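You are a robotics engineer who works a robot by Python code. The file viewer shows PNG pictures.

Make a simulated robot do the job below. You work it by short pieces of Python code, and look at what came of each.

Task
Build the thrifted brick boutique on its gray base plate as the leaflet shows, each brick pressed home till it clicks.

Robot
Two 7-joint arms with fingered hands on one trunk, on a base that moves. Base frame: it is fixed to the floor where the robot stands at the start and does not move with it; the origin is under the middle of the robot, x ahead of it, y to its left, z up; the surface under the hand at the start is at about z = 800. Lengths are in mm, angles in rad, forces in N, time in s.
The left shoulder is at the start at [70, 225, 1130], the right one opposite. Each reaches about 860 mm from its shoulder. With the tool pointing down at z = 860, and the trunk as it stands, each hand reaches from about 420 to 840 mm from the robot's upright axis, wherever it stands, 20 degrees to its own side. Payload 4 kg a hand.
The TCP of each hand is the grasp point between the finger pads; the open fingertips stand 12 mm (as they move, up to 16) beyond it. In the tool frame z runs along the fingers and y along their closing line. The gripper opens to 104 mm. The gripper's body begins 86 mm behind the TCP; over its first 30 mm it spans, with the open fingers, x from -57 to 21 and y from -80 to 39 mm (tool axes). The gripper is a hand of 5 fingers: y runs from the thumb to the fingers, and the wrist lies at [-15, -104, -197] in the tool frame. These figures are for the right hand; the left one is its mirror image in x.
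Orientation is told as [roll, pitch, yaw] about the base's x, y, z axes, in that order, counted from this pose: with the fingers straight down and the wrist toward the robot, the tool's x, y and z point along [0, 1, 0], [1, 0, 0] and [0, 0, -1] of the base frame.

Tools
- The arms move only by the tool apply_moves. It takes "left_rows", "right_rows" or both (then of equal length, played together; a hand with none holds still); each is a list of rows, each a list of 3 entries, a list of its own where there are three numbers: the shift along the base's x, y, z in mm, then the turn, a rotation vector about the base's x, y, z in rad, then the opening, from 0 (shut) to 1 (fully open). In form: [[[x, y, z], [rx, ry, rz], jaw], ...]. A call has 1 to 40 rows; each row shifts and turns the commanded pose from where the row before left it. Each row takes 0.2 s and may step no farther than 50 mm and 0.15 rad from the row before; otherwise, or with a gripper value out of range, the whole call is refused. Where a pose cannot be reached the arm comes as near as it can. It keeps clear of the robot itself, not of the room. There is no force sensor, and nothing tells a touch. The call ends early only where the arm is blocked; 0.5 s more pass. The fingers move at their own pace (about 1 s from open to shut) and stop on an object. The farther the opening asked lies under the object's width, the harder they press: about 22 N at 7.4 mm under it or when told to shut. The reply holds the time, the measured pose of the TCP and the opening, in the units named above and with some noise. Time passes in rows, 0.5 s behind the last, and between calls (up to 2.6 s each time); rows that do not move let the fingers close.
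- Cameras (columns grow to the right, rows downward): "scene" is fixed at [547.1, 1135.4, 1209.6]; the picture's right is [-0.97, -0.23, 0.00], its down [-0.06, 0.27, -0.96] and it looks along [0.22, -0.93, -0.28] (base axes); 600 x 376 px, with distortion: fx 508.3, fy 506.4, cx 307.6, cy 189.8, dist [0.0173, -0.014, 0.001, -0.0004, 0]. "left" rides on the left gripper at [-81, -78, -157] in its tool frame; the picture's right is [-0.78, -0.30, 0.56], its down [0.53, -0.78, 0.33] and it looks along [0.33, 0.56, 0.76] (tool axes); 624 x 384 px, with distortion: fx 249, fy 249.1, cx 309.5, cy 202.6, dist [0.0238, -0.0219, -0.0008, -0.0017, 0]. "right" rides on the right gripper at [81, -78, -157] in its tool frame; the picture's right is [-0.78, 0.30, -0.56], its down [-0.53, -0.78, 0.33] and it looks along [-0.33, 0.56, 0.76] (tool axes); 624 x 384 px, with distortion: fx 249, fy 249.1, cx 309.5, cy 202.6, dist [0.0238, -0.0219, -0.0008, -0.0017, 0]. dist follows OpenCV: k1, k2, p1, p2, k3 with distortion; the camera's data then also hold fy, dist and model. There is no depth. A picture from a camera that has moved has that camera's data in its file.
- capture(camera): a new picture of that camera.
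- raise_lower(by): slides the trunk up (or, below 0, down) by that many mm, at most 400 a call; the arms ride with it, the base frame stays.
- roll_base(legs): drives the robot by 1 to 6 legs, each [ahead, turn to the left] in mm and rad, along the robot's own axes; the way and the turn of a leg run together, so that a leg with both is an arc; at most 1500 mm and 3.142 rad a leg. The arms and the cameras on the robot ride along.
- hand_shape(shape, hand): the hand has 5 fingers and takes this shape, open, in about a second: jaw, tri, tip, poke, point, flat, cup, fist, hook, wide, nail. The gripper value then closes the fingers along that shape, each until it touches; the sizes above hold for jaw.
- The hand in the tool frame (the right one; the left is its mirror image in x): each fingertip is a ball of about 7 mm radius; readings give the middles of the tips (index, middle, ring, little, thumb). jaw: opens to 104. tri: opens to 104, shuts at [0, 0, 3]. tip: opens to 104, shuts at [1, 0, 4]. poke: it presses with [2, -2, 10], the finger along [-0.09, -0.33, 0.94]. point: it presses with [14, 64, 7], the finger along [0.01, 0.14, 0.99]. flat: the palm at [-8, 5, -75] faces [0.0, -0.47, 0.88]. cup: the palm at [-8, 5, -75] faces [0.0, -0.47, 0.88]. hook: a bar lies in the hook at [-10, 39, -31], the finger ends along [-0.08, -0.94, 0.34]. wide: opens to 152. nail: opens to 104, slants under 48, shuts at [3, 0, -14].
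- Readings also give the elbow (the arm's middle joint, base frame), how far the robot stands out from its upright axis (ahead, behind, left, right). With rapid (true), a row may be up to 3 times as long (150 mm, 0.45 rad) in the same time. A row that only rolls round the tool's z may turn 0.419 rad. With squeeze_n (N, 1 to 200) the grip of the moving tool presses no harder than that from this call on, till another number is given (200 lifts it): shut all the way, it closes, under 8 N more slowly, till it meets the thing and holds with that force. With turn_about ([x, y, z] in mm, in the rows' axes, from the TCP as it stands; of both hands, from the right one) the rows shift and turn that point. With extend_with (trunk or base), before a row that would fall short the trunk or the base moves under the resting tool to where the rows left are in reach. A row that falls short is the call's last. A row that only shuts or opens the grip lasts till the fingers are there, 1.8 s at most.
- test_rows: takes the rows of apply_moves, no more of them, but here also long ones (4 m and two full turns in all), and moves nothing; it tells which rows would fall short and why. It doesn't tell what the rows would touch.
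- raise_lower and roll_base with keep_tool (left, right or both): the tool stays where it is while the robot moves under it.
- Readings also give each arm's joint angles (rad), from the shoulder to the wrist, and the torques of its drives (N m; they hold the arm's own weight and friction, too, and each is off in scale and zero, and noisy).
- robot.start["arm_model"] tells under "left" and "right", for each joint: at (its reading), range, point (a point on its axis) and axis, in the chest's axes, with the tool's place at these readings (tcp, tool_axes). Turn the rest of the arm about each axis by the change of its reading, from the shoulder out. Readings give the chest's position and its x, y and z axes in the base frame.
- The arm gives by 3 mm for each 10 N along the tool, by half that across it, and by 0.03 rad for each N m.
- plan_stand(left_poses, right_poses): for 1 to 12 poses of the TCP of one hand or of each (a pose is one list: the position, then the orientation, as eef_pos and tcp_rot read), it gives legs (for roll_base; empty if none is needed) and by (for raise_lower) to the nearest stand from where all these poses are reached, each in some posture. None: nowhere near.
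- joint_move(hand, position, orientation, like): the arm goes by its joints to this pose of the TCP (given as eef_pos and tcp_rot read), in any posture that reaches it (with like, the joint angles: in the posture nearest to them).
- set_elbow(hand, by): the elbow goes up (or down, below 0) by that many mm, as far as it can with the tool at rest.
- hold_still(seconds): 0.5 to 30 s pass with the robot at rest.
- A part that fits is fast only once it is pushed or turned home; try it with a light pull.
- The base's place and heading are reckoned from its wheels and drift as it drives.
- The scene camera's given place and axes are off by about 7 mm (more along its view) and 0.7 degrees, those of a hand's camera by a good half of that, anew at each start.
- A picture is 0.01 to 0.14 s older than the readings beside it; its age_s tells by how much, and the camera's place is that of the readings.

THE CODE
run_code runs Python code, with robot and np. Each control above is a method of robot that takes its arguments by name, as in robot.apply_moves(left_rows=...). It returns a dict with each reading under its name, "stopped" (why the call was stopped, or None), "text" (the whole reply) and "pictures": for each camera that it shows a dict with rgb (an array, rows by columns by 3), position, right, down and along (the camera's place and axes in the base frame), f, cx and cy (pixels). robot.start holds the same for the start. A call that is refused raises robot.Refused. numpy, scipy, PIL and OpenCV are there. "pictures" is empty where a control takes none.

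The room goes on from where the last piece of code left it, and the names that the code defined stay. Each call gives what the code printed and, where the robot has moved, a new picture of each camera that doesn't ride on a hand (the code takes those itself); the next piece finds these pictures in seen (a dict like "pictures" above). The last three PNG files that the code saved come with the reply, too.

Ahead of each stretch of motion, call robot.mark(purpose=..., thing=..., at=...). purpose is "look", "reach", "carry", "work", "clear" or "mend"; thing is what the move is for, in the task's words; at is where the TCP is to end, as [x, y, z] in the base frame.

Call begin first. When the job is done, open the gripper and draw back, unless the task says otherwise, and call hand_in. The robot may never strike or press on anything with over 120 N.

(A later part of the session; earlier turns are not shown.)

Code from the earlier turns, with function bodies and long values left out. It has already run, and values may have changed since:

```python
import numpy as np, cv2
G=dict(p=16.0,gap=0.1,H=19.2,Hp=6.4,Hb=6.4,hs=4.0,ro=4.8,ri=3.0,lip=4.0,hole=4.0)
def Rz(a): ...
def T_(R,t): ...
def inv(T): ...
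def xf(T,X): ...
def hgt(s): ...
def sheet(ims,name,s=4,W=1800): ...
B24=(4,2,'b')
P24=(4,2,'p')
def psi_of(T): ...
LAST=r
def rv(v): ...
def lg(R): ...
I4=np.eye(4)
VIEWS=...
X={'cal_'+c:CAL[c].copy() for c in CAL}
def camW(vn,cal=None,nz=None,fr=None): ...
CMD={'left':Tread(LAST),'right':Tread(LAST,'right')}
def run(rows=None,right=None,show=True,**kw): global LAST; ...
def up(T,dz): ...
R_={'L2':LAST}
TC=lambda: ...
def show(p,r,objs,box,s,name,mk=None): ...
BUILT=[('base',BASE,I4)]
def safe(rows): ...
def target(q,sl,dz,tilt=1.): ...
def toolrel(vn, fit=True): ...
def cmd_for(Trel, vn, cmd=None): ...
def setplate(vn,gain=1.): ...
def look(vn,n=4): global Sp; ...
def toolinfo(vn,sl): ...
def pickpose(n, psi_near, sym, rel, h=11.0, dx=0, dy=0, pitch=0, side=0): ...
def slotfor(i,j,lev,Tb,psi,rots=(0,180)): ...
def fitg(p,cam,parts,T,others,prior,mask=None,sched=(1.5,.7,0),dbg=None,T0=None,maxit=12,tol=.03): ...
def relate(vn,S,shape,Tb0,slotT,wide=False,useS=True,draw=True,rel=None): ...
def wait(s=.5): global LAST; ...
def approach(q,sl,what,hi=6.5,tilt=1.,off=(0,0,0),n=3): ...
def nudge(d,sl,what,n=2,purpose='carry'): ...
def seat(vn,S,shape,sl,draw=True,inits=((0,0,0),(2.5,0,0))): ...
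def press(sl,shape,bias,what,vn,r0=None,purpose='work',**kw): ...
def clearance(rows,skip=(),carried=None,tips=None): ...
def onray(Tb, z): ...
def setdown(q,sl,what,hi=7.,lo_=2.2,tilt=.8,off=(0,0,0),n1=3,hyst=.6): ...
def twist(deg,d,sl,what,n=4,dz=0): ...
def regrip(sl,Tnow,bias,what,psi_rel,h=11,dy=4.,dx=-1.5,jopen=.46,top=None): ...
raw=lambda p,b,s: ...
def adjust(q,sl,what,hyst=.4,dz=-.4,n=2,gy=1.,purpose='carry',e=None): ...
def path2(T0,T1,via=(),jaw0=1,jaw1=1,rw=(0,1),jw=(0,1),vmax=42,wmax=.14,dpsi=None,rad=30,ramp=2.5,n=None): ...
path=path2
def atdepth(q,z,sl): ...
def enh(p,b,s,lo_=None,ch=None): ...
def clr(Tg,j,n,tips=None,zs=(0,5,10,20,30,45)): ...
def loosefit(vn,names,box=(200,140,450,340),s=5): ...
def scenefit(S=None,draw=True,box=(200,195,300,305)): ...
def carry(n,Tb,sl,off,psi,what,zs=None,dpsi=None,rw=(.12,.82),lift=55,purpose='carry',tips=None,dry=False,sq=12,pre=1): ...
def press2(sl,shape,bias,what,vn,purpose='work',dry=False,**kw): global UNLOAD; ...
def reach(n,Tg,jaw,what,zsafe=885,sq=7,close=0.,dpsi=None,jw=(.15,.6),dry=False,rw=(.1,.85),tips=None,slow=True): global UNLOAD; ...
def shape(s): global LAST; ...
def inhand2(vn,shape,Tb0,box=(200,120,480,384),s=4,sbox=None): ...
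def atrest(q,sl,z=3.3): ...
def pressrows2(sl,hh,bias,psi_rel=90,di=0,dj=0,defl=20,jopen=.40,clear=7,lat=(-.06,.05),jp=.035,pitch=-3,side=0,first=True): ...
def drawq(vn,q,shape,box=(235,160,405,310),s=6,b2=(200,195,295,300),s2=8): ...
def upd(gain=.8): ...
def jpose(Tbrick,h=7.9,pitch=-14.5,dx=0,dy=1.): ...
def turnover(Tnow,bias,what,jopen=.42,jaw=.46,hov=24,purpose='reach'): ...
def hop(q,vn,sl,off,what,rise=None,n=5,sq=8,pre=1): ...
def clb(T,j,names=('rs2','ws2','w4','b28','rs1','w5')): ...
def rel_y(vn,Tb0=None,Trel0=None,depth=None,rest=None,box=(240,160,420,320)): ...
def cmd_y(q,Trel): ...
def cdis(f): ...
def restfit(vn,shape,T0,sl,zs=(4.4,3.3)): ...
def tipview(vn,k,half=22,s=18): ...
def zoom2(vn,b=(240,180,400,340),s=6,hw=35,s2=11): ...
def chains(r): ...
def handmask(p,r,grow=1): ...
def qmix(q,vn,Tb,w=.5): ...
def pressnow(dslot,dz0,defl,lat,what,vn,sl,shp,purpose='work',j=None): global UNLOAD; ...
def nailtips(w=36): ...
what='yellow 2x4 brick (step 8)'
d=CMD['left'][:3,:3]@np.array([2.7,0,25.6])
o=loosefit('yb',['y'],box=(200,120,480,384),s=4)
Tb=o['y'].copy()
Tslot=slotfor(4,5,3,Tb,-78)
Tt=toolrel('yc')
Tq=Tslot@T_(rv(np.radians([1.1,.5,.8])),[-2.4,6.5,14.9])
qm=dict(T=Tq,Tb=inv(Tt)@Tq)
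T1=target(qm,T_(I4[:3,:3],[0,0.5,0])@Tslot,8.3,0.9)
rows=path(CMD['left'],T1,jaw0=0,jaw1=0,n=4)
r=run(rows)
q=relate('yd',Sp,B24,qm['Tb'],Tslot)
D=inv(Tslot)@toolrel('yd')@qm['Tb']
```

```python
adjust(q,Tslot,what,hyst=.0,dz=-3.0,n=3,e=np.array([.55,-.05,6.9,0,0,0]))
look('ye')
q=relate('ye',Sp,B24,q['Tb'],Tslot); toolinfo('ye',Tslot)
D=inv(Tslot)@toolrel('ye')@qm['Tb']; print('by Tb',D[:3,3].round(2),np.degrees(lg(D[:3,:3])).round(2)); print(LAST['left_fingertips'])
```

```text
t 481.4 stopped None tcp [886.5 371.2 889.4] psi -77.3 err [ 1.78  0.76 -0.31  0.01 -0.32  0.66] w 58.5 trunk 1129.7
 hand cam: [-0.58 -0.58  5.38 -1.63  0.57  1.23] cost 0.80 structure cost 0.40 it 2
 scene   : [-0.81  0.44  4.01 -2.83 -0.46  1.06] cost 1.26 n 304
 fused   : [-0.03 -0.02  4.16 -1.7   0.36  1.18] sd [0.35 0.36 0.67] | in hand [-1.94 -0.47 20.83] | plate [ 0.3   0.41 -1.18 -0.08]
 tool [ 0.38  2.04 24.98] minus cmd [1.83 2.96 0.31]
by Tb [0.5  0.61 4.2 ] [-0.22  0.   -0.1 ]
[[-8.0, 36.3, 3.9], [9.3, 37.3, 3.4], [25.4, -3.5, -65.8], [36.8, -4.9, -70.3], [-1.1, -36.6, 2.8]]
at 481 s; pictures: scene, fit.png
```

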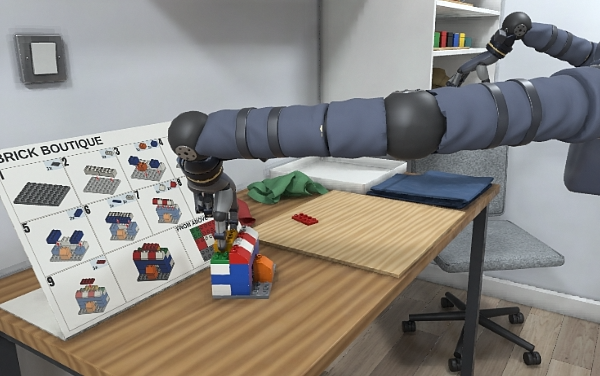

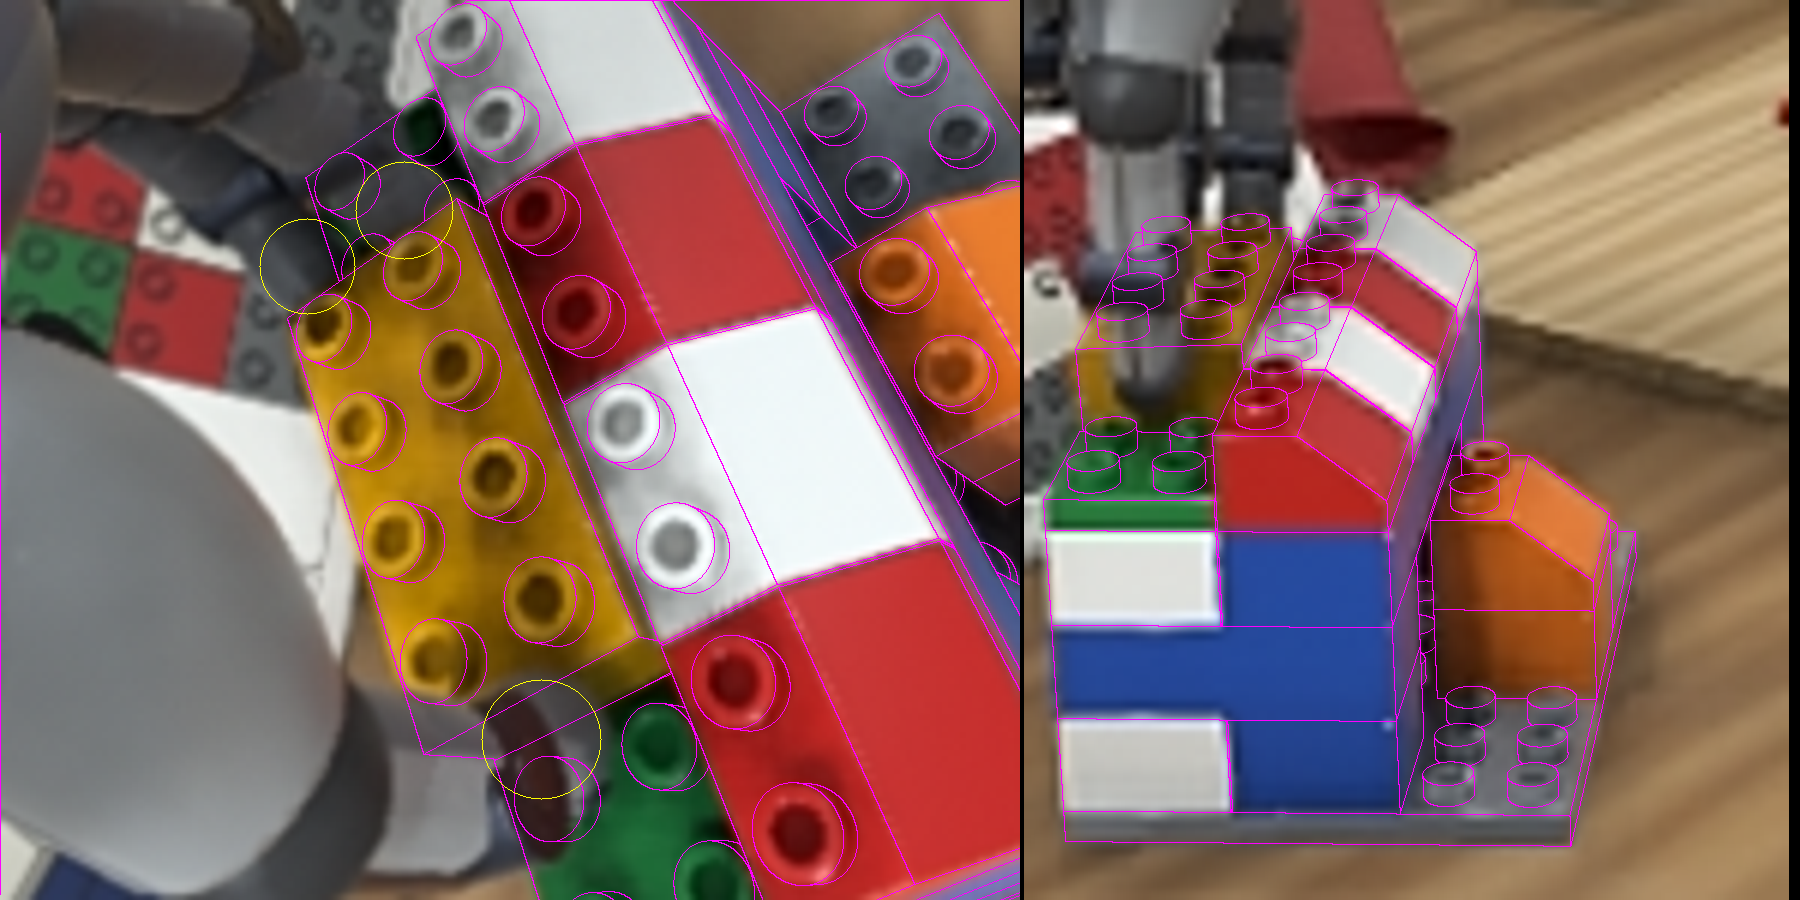

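```python
adjust(q,Tslot,what,hyst=.0,dz=-0.6,n=1,e=np.array([0,.1,4.2,0,0,.9]))
look('yf')
q=relate('yf',Sp,B24,q['Tb'],Tslot,draw=False); toolinfo('yf',Tslot)
if abs(q['e'][0])<.7 and abs(q['e'][1])<.7 and abs(q['e'][5])<1.0 and q['e'][2]<5:
    Tt=toolrel('yf')
    Tr=T_(Tt[:3,:3]@rv([np.radians(-2),0,0]),Tslot[:3,3]+[-0.5,0,hgt(B24)+G['hs']+11+7])
    T1=cmd_for(Tr,'yf')
    rows=[[[0,0,0.5],[0,0,0],.70]]+path(up(CMD['left'],.5),T1,jaw0=.70,jaw1=.70,n=3)
    safe(rows); robot.mark(purpose='reach',thing=what,at=T1[:3,3].tolist()); r=run(rows)
    look('yg')
    q=relate('yg',Sp,B24,None,Tslot,rel=[up(Tslot,3.3)]); toolinfo('yg',Tslot)
    o=restfit('yg',B24,q['T'],Tslot)
```

```text
t 482.0 stopped None tcp [886.3 373.1 888.9] psi -78.4 err [ 1.67  2.72 -0.21  0.07 -0.36  0.47] w 58.5 trunk 1129.7
 hand cam: [-0.56 -0.67  4.27 -1.59  0.64  0.39] cost 0.76 structure cost 0.37 it 1
 scene   : [-0.73 -0.01  3.24 -1.65  0.43 -0.05] cost 1.08 n 290
 fused   : [-0.21 -0.32  3.5  -1.57  0.54  0.35] sd [0.37 0.37 0.71] | in hand [-2.3  -0.61 20.42] | plate [ 0.08 -0.3   0.34  0.37]
 tool [ 0.39  2.09 23.91] minus cmd [ 1.97  3.02 -0.16]
t 484.1 stopped None tcp [885.4 372.9 906.9] psi -78.4 err [ 3.    2.09  0.24 -0.01 -0.26  0.47] w 73.4 trunk 1128.7
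 hand cam: [-0.45 -0.39  4.12 -0.65  0.39  0.35] cost 0.78 structure cost 0.41 it 0
 scene   : [-0.53  0.25  3.7   0.16  0.07 -0.43] cost 1.02 n 505
 fused   : [-0.18 -0.1   3.53 -0.54  0.31  0.29] sd [0.28 0.25 0.48] | in hand [-0.38 -1.99 37.72] | plate [-0.88 -0.33  0.37  0.3 ]
 tool [ 0.41  0.46 41.29] minus cmd [ 2.61  2.22 -0.34]
yg z 4.4 [-0.43 -0.26  4.4  -0.    0.    0.17] cost 0.786 3505
yg z 3.3 [ 0.08  0.23  3.3  -0.   -0.    0.2 ] cost 0.785 3483
at 484 s; pictures: scene, fit.png
```

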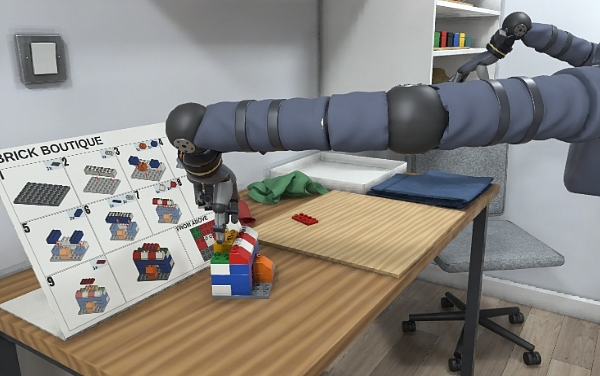

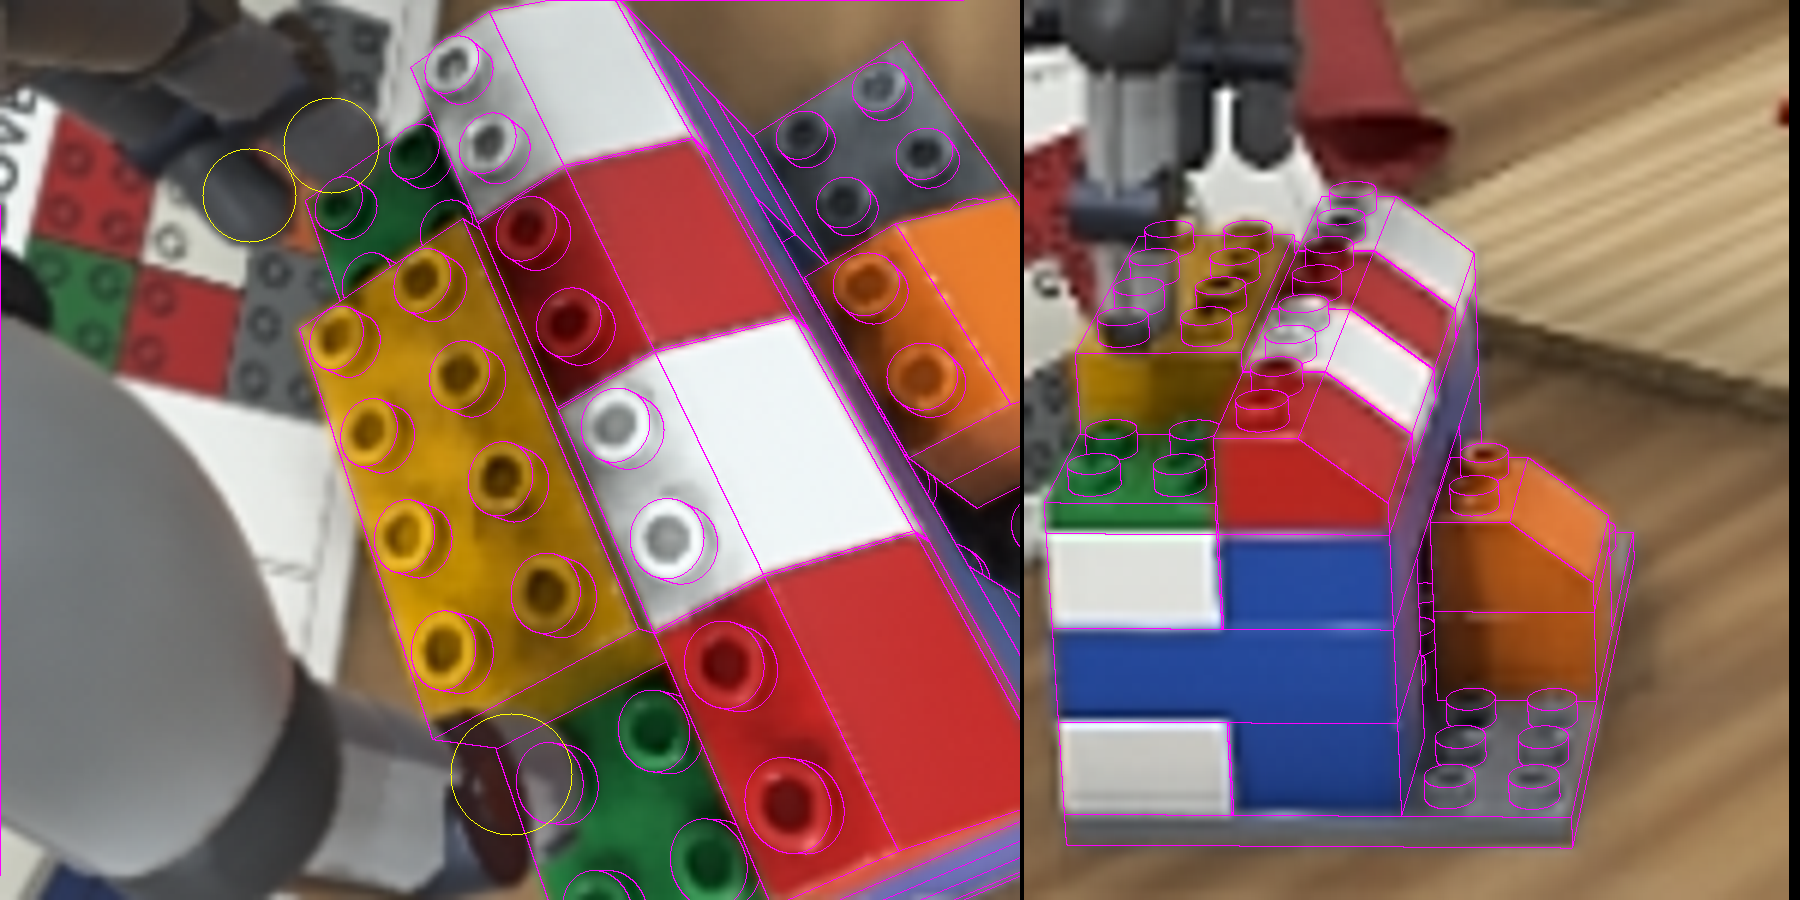

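```python
robot.mark(purpose='work',thing=what,at=CMD['left'][:3,3].tolist())
r=run([[[0,0,0.8],[0,0,0],.035]],squeeze_n=200)
e=pressnow([-1.5,-0.8],5.8,27,(-.04,.14),what,'yh',Tslot,B24)
zoom2('yh',b=(240,170,420,340),s=5)
```

```text
t 487.0 stopped None tcp [885.4 372.9 906.5] psi -78.4 err [ 3.    2.09 -0.96 -0.11 -0.34  0.47] w 4.8 trunk 1128.7
t 488.5 stopped None tcp [883.3 371.7 897.8] psi -78.0 err [ 3.08 -4.19 27.14 -1.85 -1.57  0.86] w 4.8 trunk 1129.8
 tips [[-7.7, 6.2, 2.8], [8.7, 7.0, 3.3]] [-0.3, -12.5, 3.2] force [ 3.53 -3.38 41.62]
 seat (hand cam): z -0.60 tilt -0.6 0.1 corners [-0.36 -0.7  -0.5  -0.84] cost 0.58 n 1850 structure 0.38 plate [-1.27 -0.82 -0.34  0.24]
 seat (scene)   : z -0.08 tilt -0.3 0.9 n 424
 tool [ 1.83 -0.28 32.46] minus cmd [ 4.36 -4.4  26.84]
at 489 s; pictures: scene, fit.png, z.png
```

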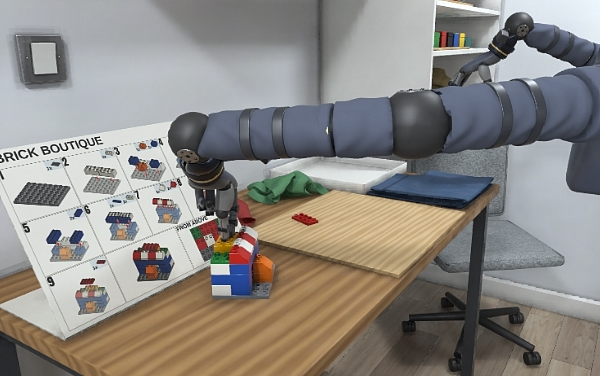

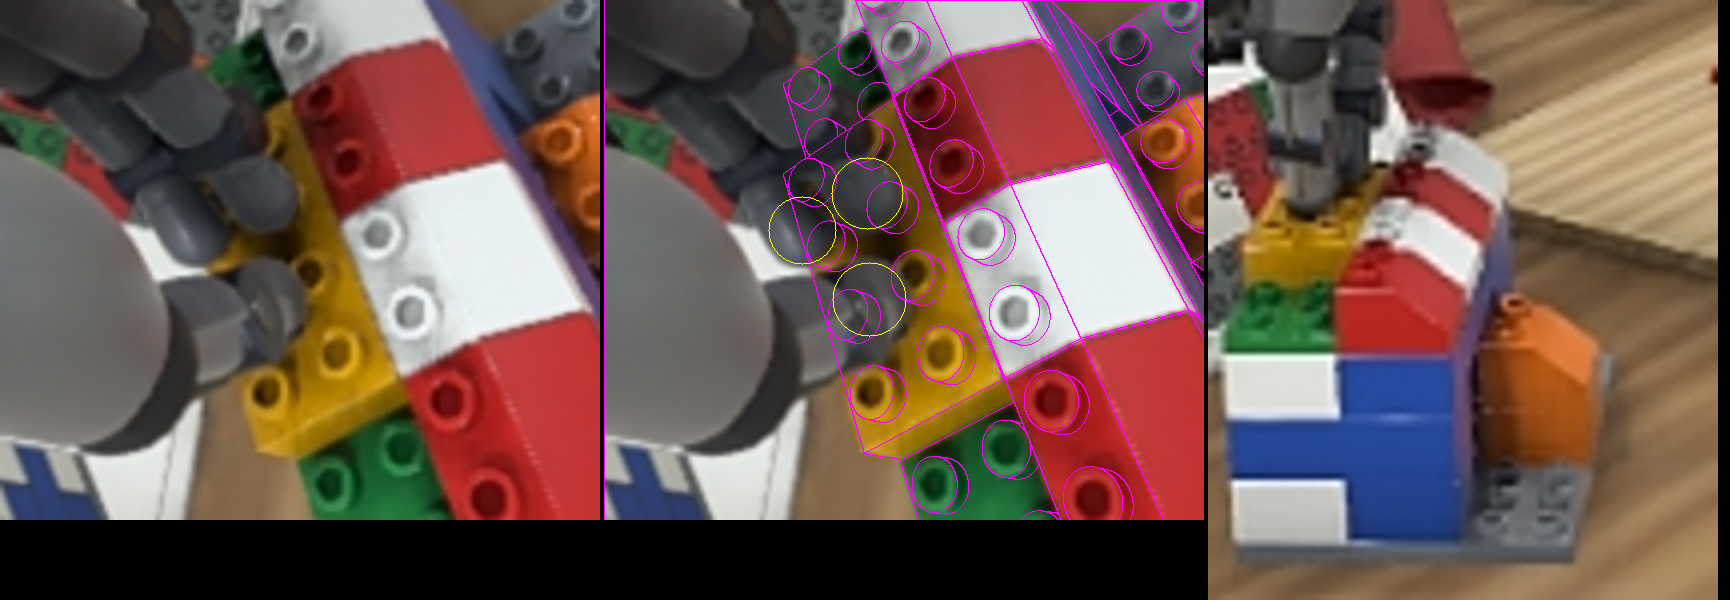

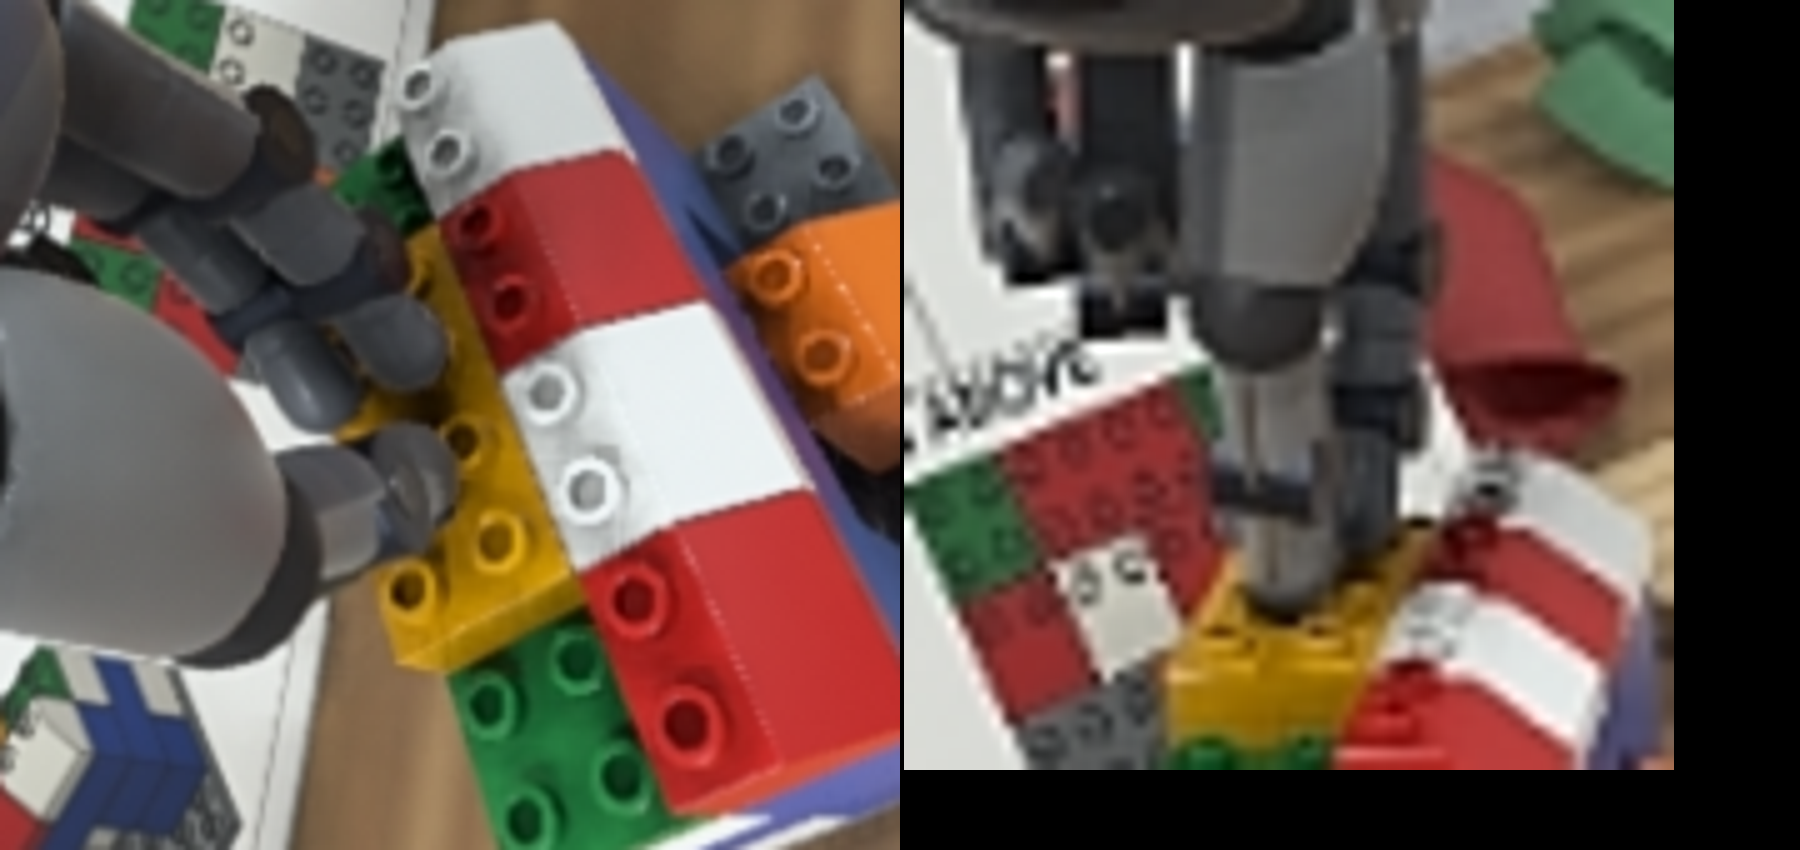

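```python
BUILT.append(('y',B24,Tslot)); setplate('yh',.5)
what='red 2x4 plate (step 9)'
print(X['o_rp'][:2],np.degrees(X['o_rp'][2]))
BP=np.array([4.0,0.0,0.3])
Tg=pickpose('rp',52,180,90,h=36,dx=2,dy=1)
print(Tg.round(1),psi_of(Tg))
try:
    rows=reach('rp',Tg,1.0,what,zsafe=945,close=None,slow=False,dry=True,jw=(.4,1),rw=(.12,.97))
    t=robot.test_rows(left_rows=rows+[[[0,0,-40],[0,0,0],1]])['text']; print(t)
except Exception as ex_: print(ex_)
```

```text
[826.06  48.51] -37.91804443680573
[[ -0.8   0.6   0.  825.1]
 [  0.6   0.8   0.   50.5]
 [  0.    0.   -1.  849.1]
 [  0.    0.    0.    1. ]] 52.08195556319427
 clearance {'leaflet': 60.4, 'built ws2': 8.4, 'built rs2': 5.2}
23
every row is in reach
left fingertips at the last pose, as now bent (base frame): [[833.0, 52.0, 805.0], [820.0, 63.0, 805.0], [799.0, 62.0, 864.0], [790.0, 67.0, 871.0], [816.0, 43.0, 805.0]]
at 489 s; pictures: scene
```

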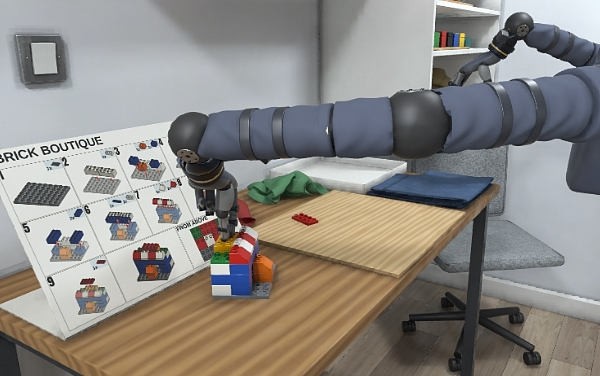

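```python
Cw=camW('S0')
def sz(u,v,z):
    d=Cw[:3,:3]@np.array([(u-307.6)/508.3,(v-189.8)/506.4,1]); return (Cw[:3,3]+d*(z-Cw[2,3])/d[2]).round(0)
for uv in((305,219),(280,203),(300,197),(327,193),(265,203),(250,196)): print(uv,sz(*uv,810))
raw(Sp,(230,160,350,240),10).save('z.png') if hasattr(raw(Sp,(230,160,350,240),10),'save') else sheet([raw(Sp,(230,160,350,240),10)],'z.png',1)
```

```text
(305, 219) [825.  40. 810.]
(280, 203) [920. -67. 810.]
(300, 197) [ 883. -132.  810.]
(327, 193) [ 818. -185.  810.]
(265, 203) [959. -59. 810.]
(250, 196) [1020. -110.  810.]
at 489 s; pictures: z.png
```

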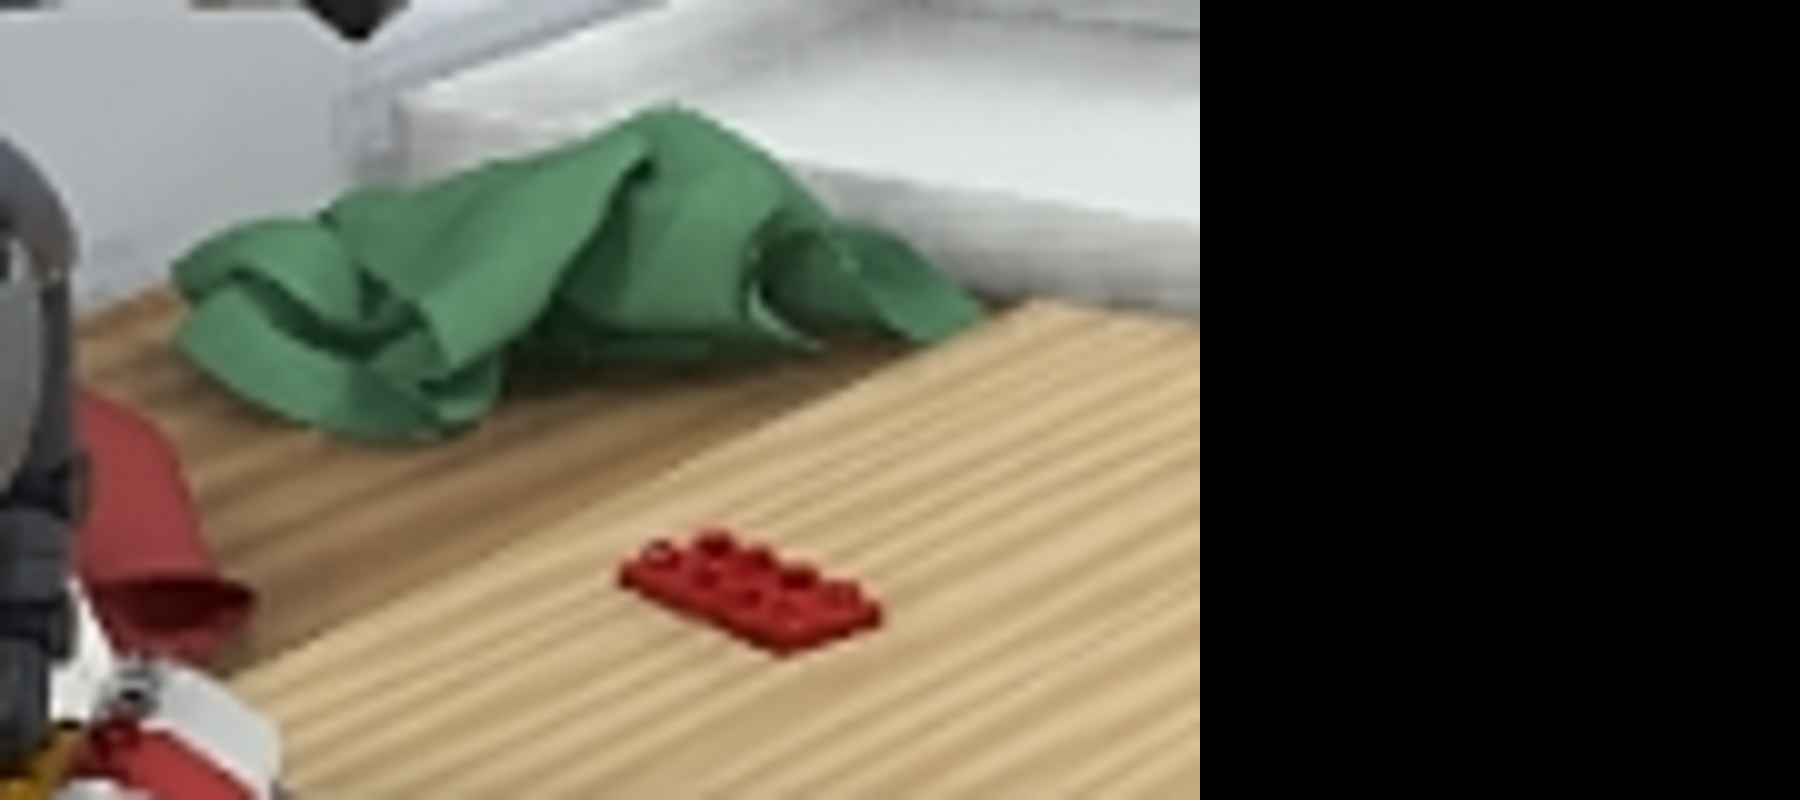

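```python
r=reach('rp',Tg,1.0,what,zsafe=945,close=None,slow=False,sq=5,jw=(.5,1),rw=(.12,.97))
shape('nail')
look('ra')
o=loosefit('ra',['rp'],box=(200,120,480,384),s=4)
print(o['rp'].round(3))
```

```text
clearance {'leaflet': 65.9, 'built ws2': 8.4, 'built rs2': 5.2}
t 493.6 stopped None tcp [823.8  50.5 848.1] psi 52.5 err [ 2.71 -0.03 -0.66  0.37  0.29  0.4 ] w 102.9 trunk 1132.2
23 rows; tips [[-8.7, 57.1, 3.2], [9.9, 59.2, 4.4], [25.2, -6.8, -54.6], [36.1, -9.4, -61.6], [0.0, -59.4, 1.9]]
t 494.5 None w 103.7 [[-1.2, 58.7, 2.4], [9.0, -2.8, -41.7], [25.2, -6.8, -54.6], [36.1, -9.4, -61.6], [-1.2, -57.5, 2.2]]
rp in tool [-2.4  -2.72 37.21] vs map [-1.77 -1.38  0.53  0.15 -0.03  0.24] cost 0.62 n 3406
[[-1.   -0.    0.01 -2.4 ]
 [-0.    1.    0.   -2.72]
 [-0.01  0.   -1.   37.21]
 [ 0.    0.    0.    1.  ]]
at 495 s; pictures: scene, fit.png
```

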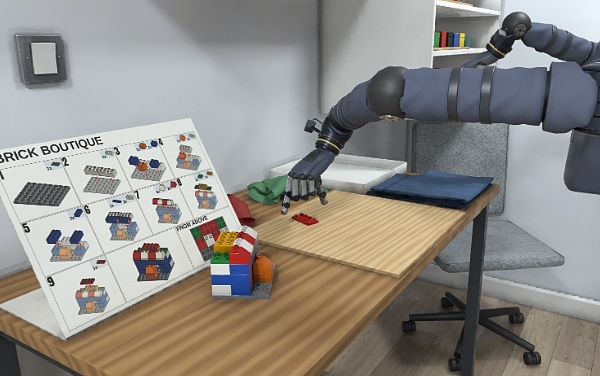

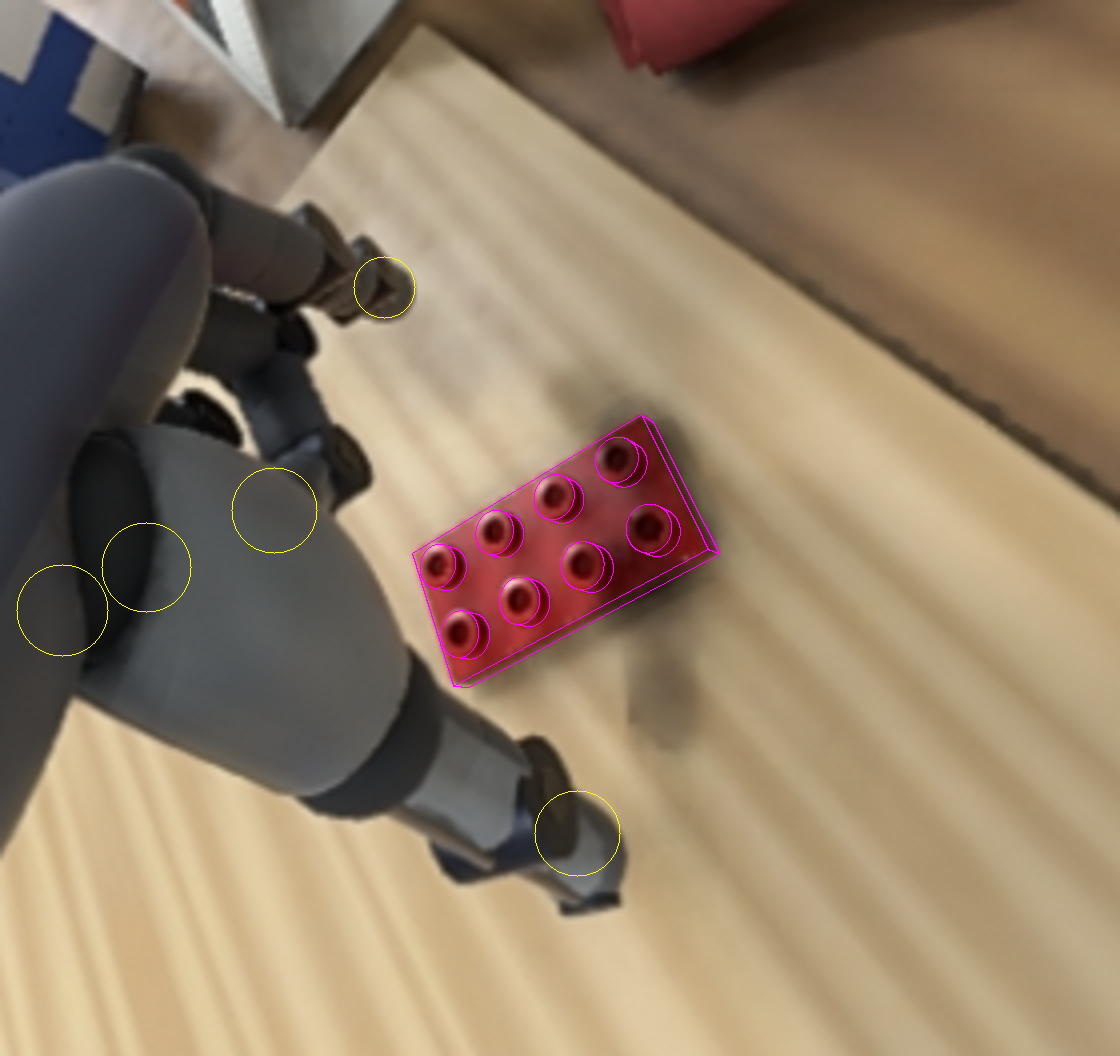

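```python
d=CMD['left'][:3,:3]@np.array([-0.2,-1.6,35.0])
T1=CMD['left'].copy(); T1[:3,3]+=d
rows=path(CMD['left'],up(T1,22),jaw0=.8,jaw1=.33,n=4)+[[[0,0,-6],[0,0,0],.33],[[0,0,-8],[0,0,0],.33],[[0,0,-5],[0,0,0],.33],[[0,0,-3],[0,0,0],.33]]
safe(rows); robot.mark(purpose='reach',thing=what,at=T1[:3,3].tolist())
r=run(rows,squeeze_n=12); print(r['left_fingertips'])
look('rb')
o=loosefit('rb',['rp'],box=(220,160,420,350),s=5)
print('tips in plate frame',xf(inv(o['rp']),np.array(r['left_fingertips'])[[0,4]]).round(1).tolist())
```

```text
t 496.6 stopped None tcp [823.   49.9 812.3] psi 52.3 err [ 2.73  0.75 -1.46  0.42  0.26  0.23] w 33.9 trunk 1132.2
[[-1.9, 24.2, -13.5], [9.4, -4.5, -47.3], [25.2, -6.8, -54.6], [36.4, -7.8, -62.3], [-1.3, -25.3, -16.3]]
rp in tool [-2.81 -1.25  2.37] vs map [-1.85 -1.66  0.95  0.03  0.22  0.89] cost 0.60 n 3149
tips in plate frame [[-0.6, 25.4, 15.9], [-1.7, -24.1, 18.6]]
at 497 s; pictures: scene, fit.png
```

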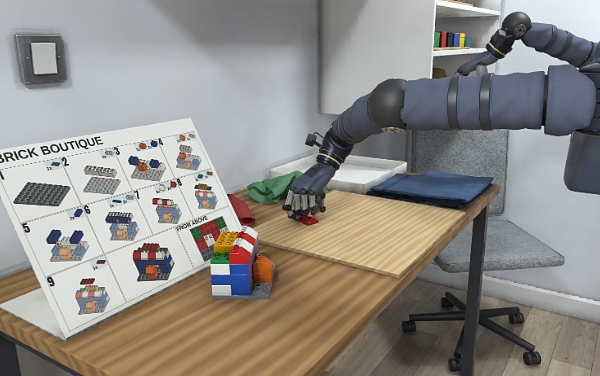

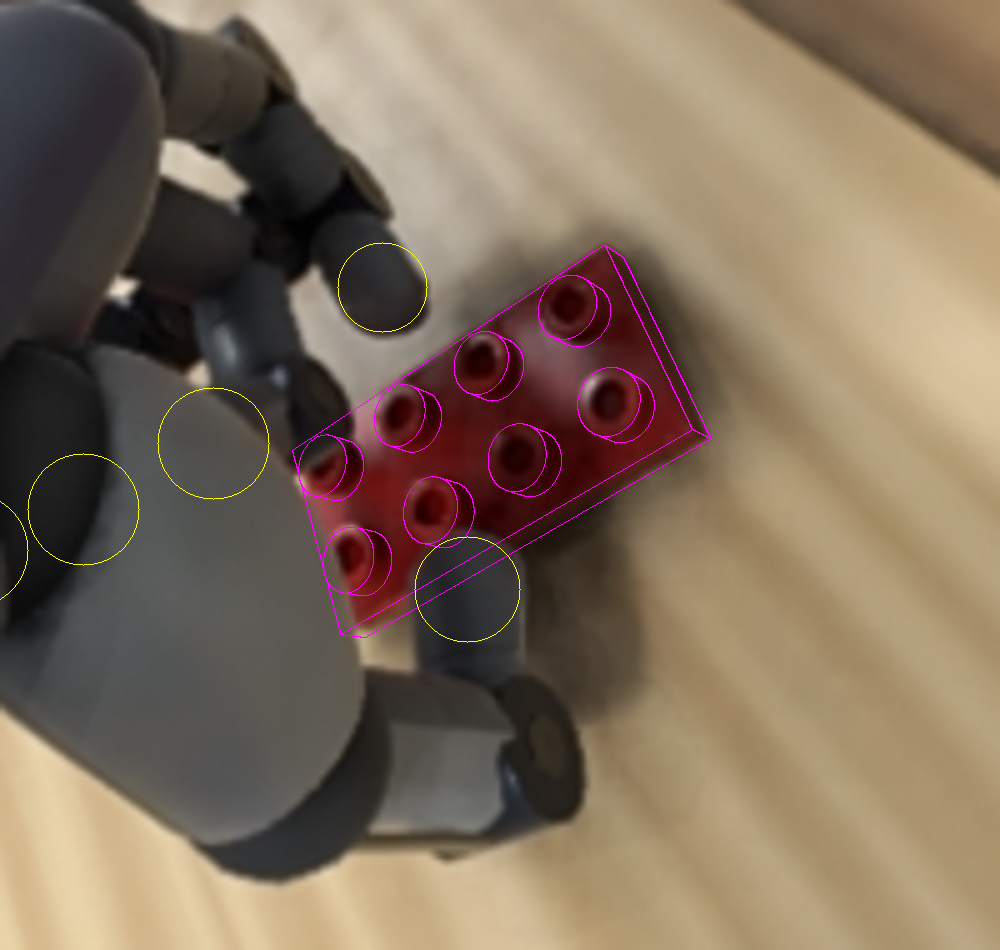

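```python
T1=CMD['left']@T_(I4[:3,:3],[-0.5,-0.3,4.5-14.5])@T_(rv([np.radians(-2),0,0]),[0,0,0])@T_(I4[:3,:3],[0,0,14.5])
rows=path(CMD['left'],T1,jaw0=.33,jaw1=.33,n=1)+[[[0,0,0],[0,0,0],.33],[[0,0,0],[0,0,0],0.]]
robot.mark(purpose='reach',thing=what,at=T1[:3,3].tolist())
r=run(rows,squeeze_n=5); print(r['left_fingertips'])
look('rc')
o=loosefit('rc',['rp'],box=(220,160,420,350),s=5)
tpp=xf(inv(o['rp']),np.array(r['left_fingertips'])[[0,4]]); print('tips in plate frame',tpp.round(1).tolist())
Tb=o['rp'].copy()
if 24<r['left_gripper_width']<28.5 and tpp[:,2].max()<14.8 and tpp[:,2].min()>11.3:
    robot.mark(purpose='carry',thing=what,at=(CMD['left'][:3,3]+[0,0,8]).tolist())
    r=run([[[0,0,3],[0,0,0],0.],[[0,0,5],[0,0,0],0.]],squeeze_n=5); print(r['left_fingertips'])
    Tb2=inhand2('rd',P24,Tb,box=(220,160,420,350),s=5)
```

```text
t 498.5 stopped None tcp [824.3  49.1 809.5] psi 52.4 err [3.51 0.1  0.23 0.35 0.45 0.36] w 19.1 trunk 1132.2
[[-3.3, 14.3, -12.7], [8.7, -3.9, -48.3], [25.1, -6.7, -56.0], [37.3, -7.9, -61.6], [-2.4, -19.2, -14.8]]
rp in tool [-1.75  0.79  0.07] vs map [-1.59  0.3   0.05 -0.04 -0.02  5.91] cost 0.82 n 2568
tips in plate frame [[3.0, 12.8, 13.2], [-1.2, -20.5, 14.1]]
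at 498 s; pictures: scene, fit.png
```

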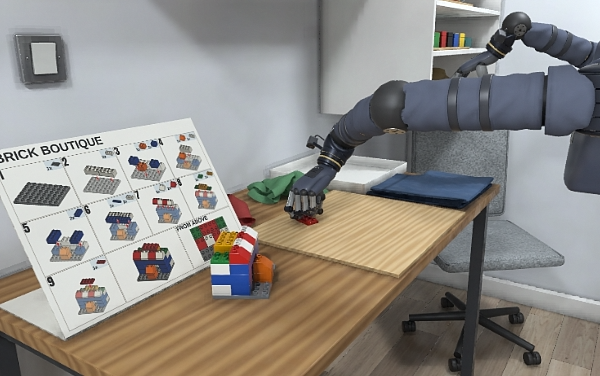

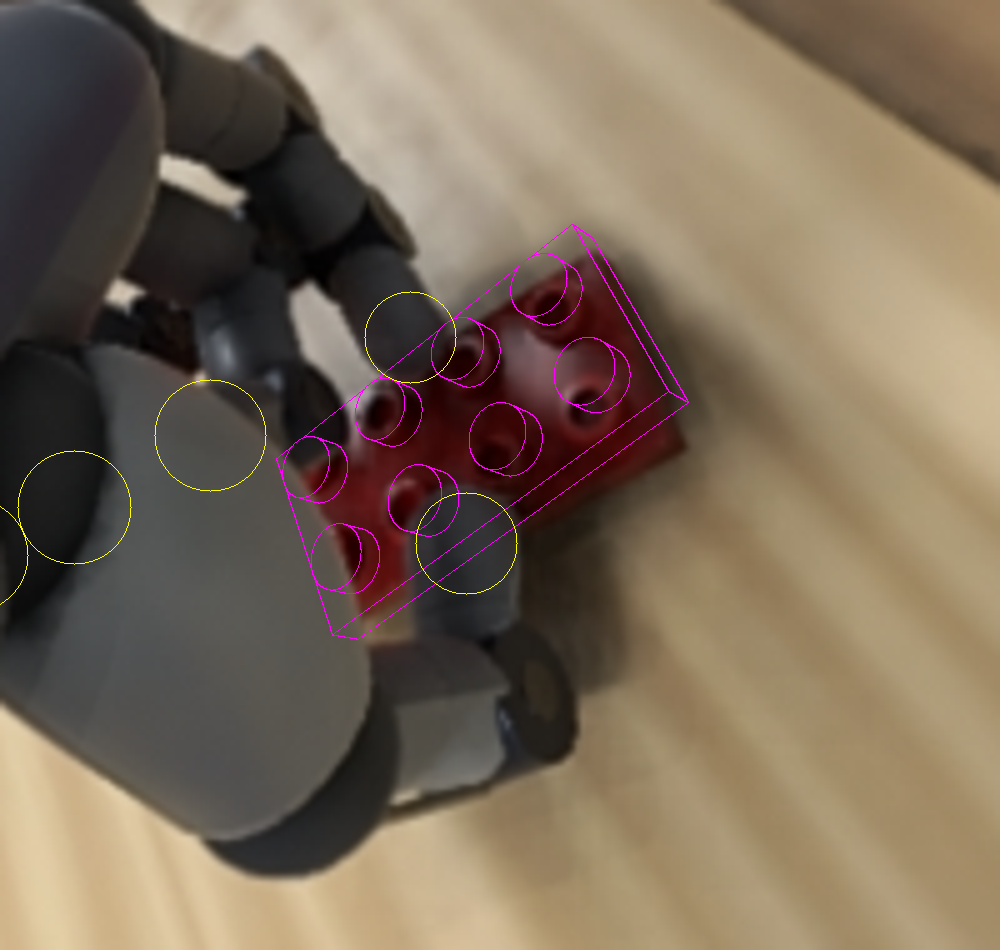

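```python
def multifit(vn,shp,Tb0,yaws=(-8,-4,0,4),dys=(-2,0,2),prior=(3,3,1.0,.01,.01,.06)):
    p=VIEWS[vn]['p'];mk=VIEWS[vn]['mask'];c=[]
    for yw in yaws:
        for dy in dys:
            m=fitg(p,'left',[(shp,I4)],inv(TC())@Tb0@T_(Rz(np.radians(yw)),[0,dy,0]),[],prior,mk,(1.2,0.6,0))
            if m: c.append(m)
    m=min(c,key=lambda m:m['cost']); T=TC()@m['T']
    print(T[:3,3].round(2),'turn',np.degrees(lg(Tb0[:3,:3].T@T[:3,:3])).round(2),'cost %.2f'%m['cost'])
    show(p,R_[vn],[(shp,m['T'])],(220,160,420,350),5,'fit.png'); return T
Tb0=T_(rv([np.radians(2),0,0])@np.diag([-1.,1,-1]),[-2.3,-1,-0.3])
Tb=multifit('rc',P24,Tb0)
print('tips in plate frame',xf(inv(Tb),np.array(LAST['left_fingertips'])[[0,4]]).round(1).tolist())
```

```text
[-1.25 -1.64 -1.07] turn [ 0.25  0.12 -1.61] cost 0.63
tips in plate frame [[1.6, 15.6, 12.1], [1.6, -17.9, 13.2]]
at 498 s; pictures: fit.png
```

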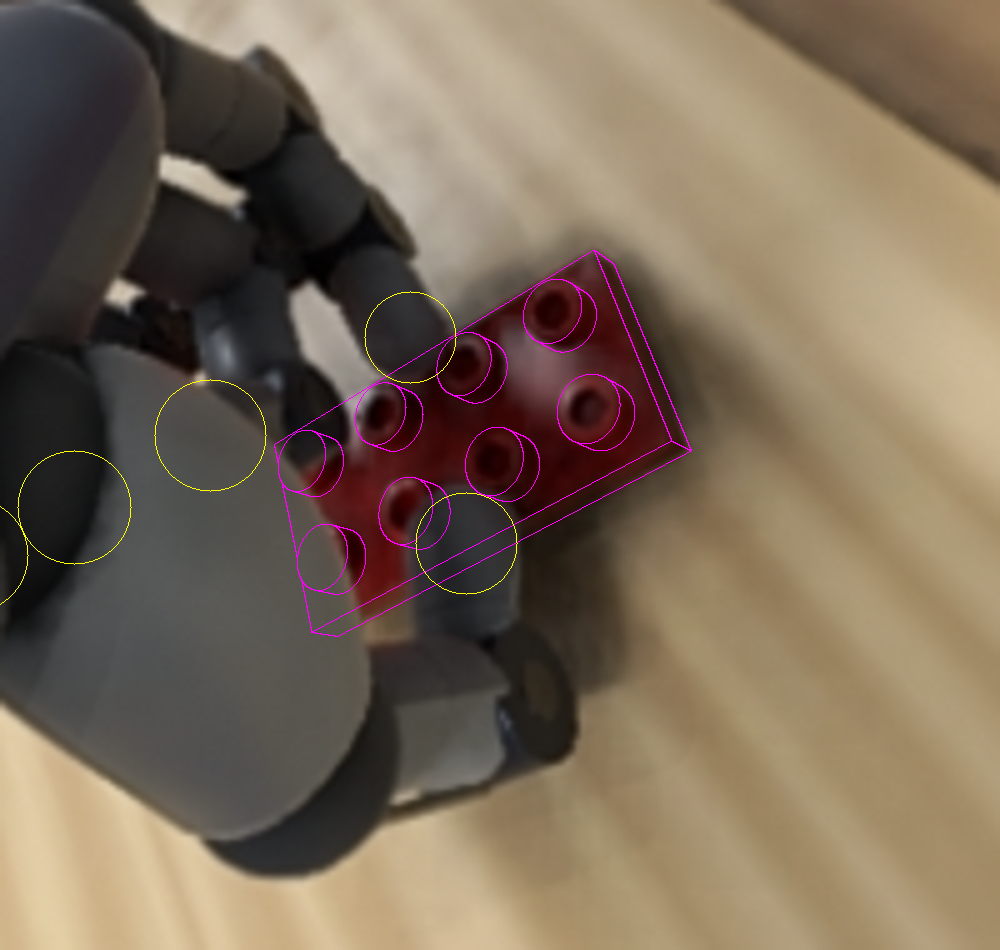

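```python
robot.mark(purpose='carry',thing=what,at=(CMD['left'][:3,3]+[0,0,8]).tolist())
r=run([[[0,0,3],[0,0,0],0.],[[0,0,5],[0,0,0],0.]],squeeze_n=5); print(r['left_fingertips'])
Tb2=inhand2('rd',P24,Tb,box=(220,160,420,350),s=5)
```

```text
t 499.3 stopped None tcp [822.5  48.6 817.4] psi 52.4 err [ 1.71 -0.4   0.13  0.35  0.45  0.36] w 15.9 trunk 1132.1
[[-3.3, 14.3, -12.7], [8.9, -3.8, -53.4], [24.7, -6.5, -61.1], [35.8, -7.0, -67.6], [-2.8, -17.0, -14.7]]
 in hand [-2.83 -1.5  -0.45] turn [-0.26  0.31 -4.28] cost 0.58
 tips in brick frame  [[1.1, 15.4, 12.7], [-12.2, -3.1, 52.8], [-0.8, -15.8, 13.8]]
at 499 s; pictures: scene, fit.png
```

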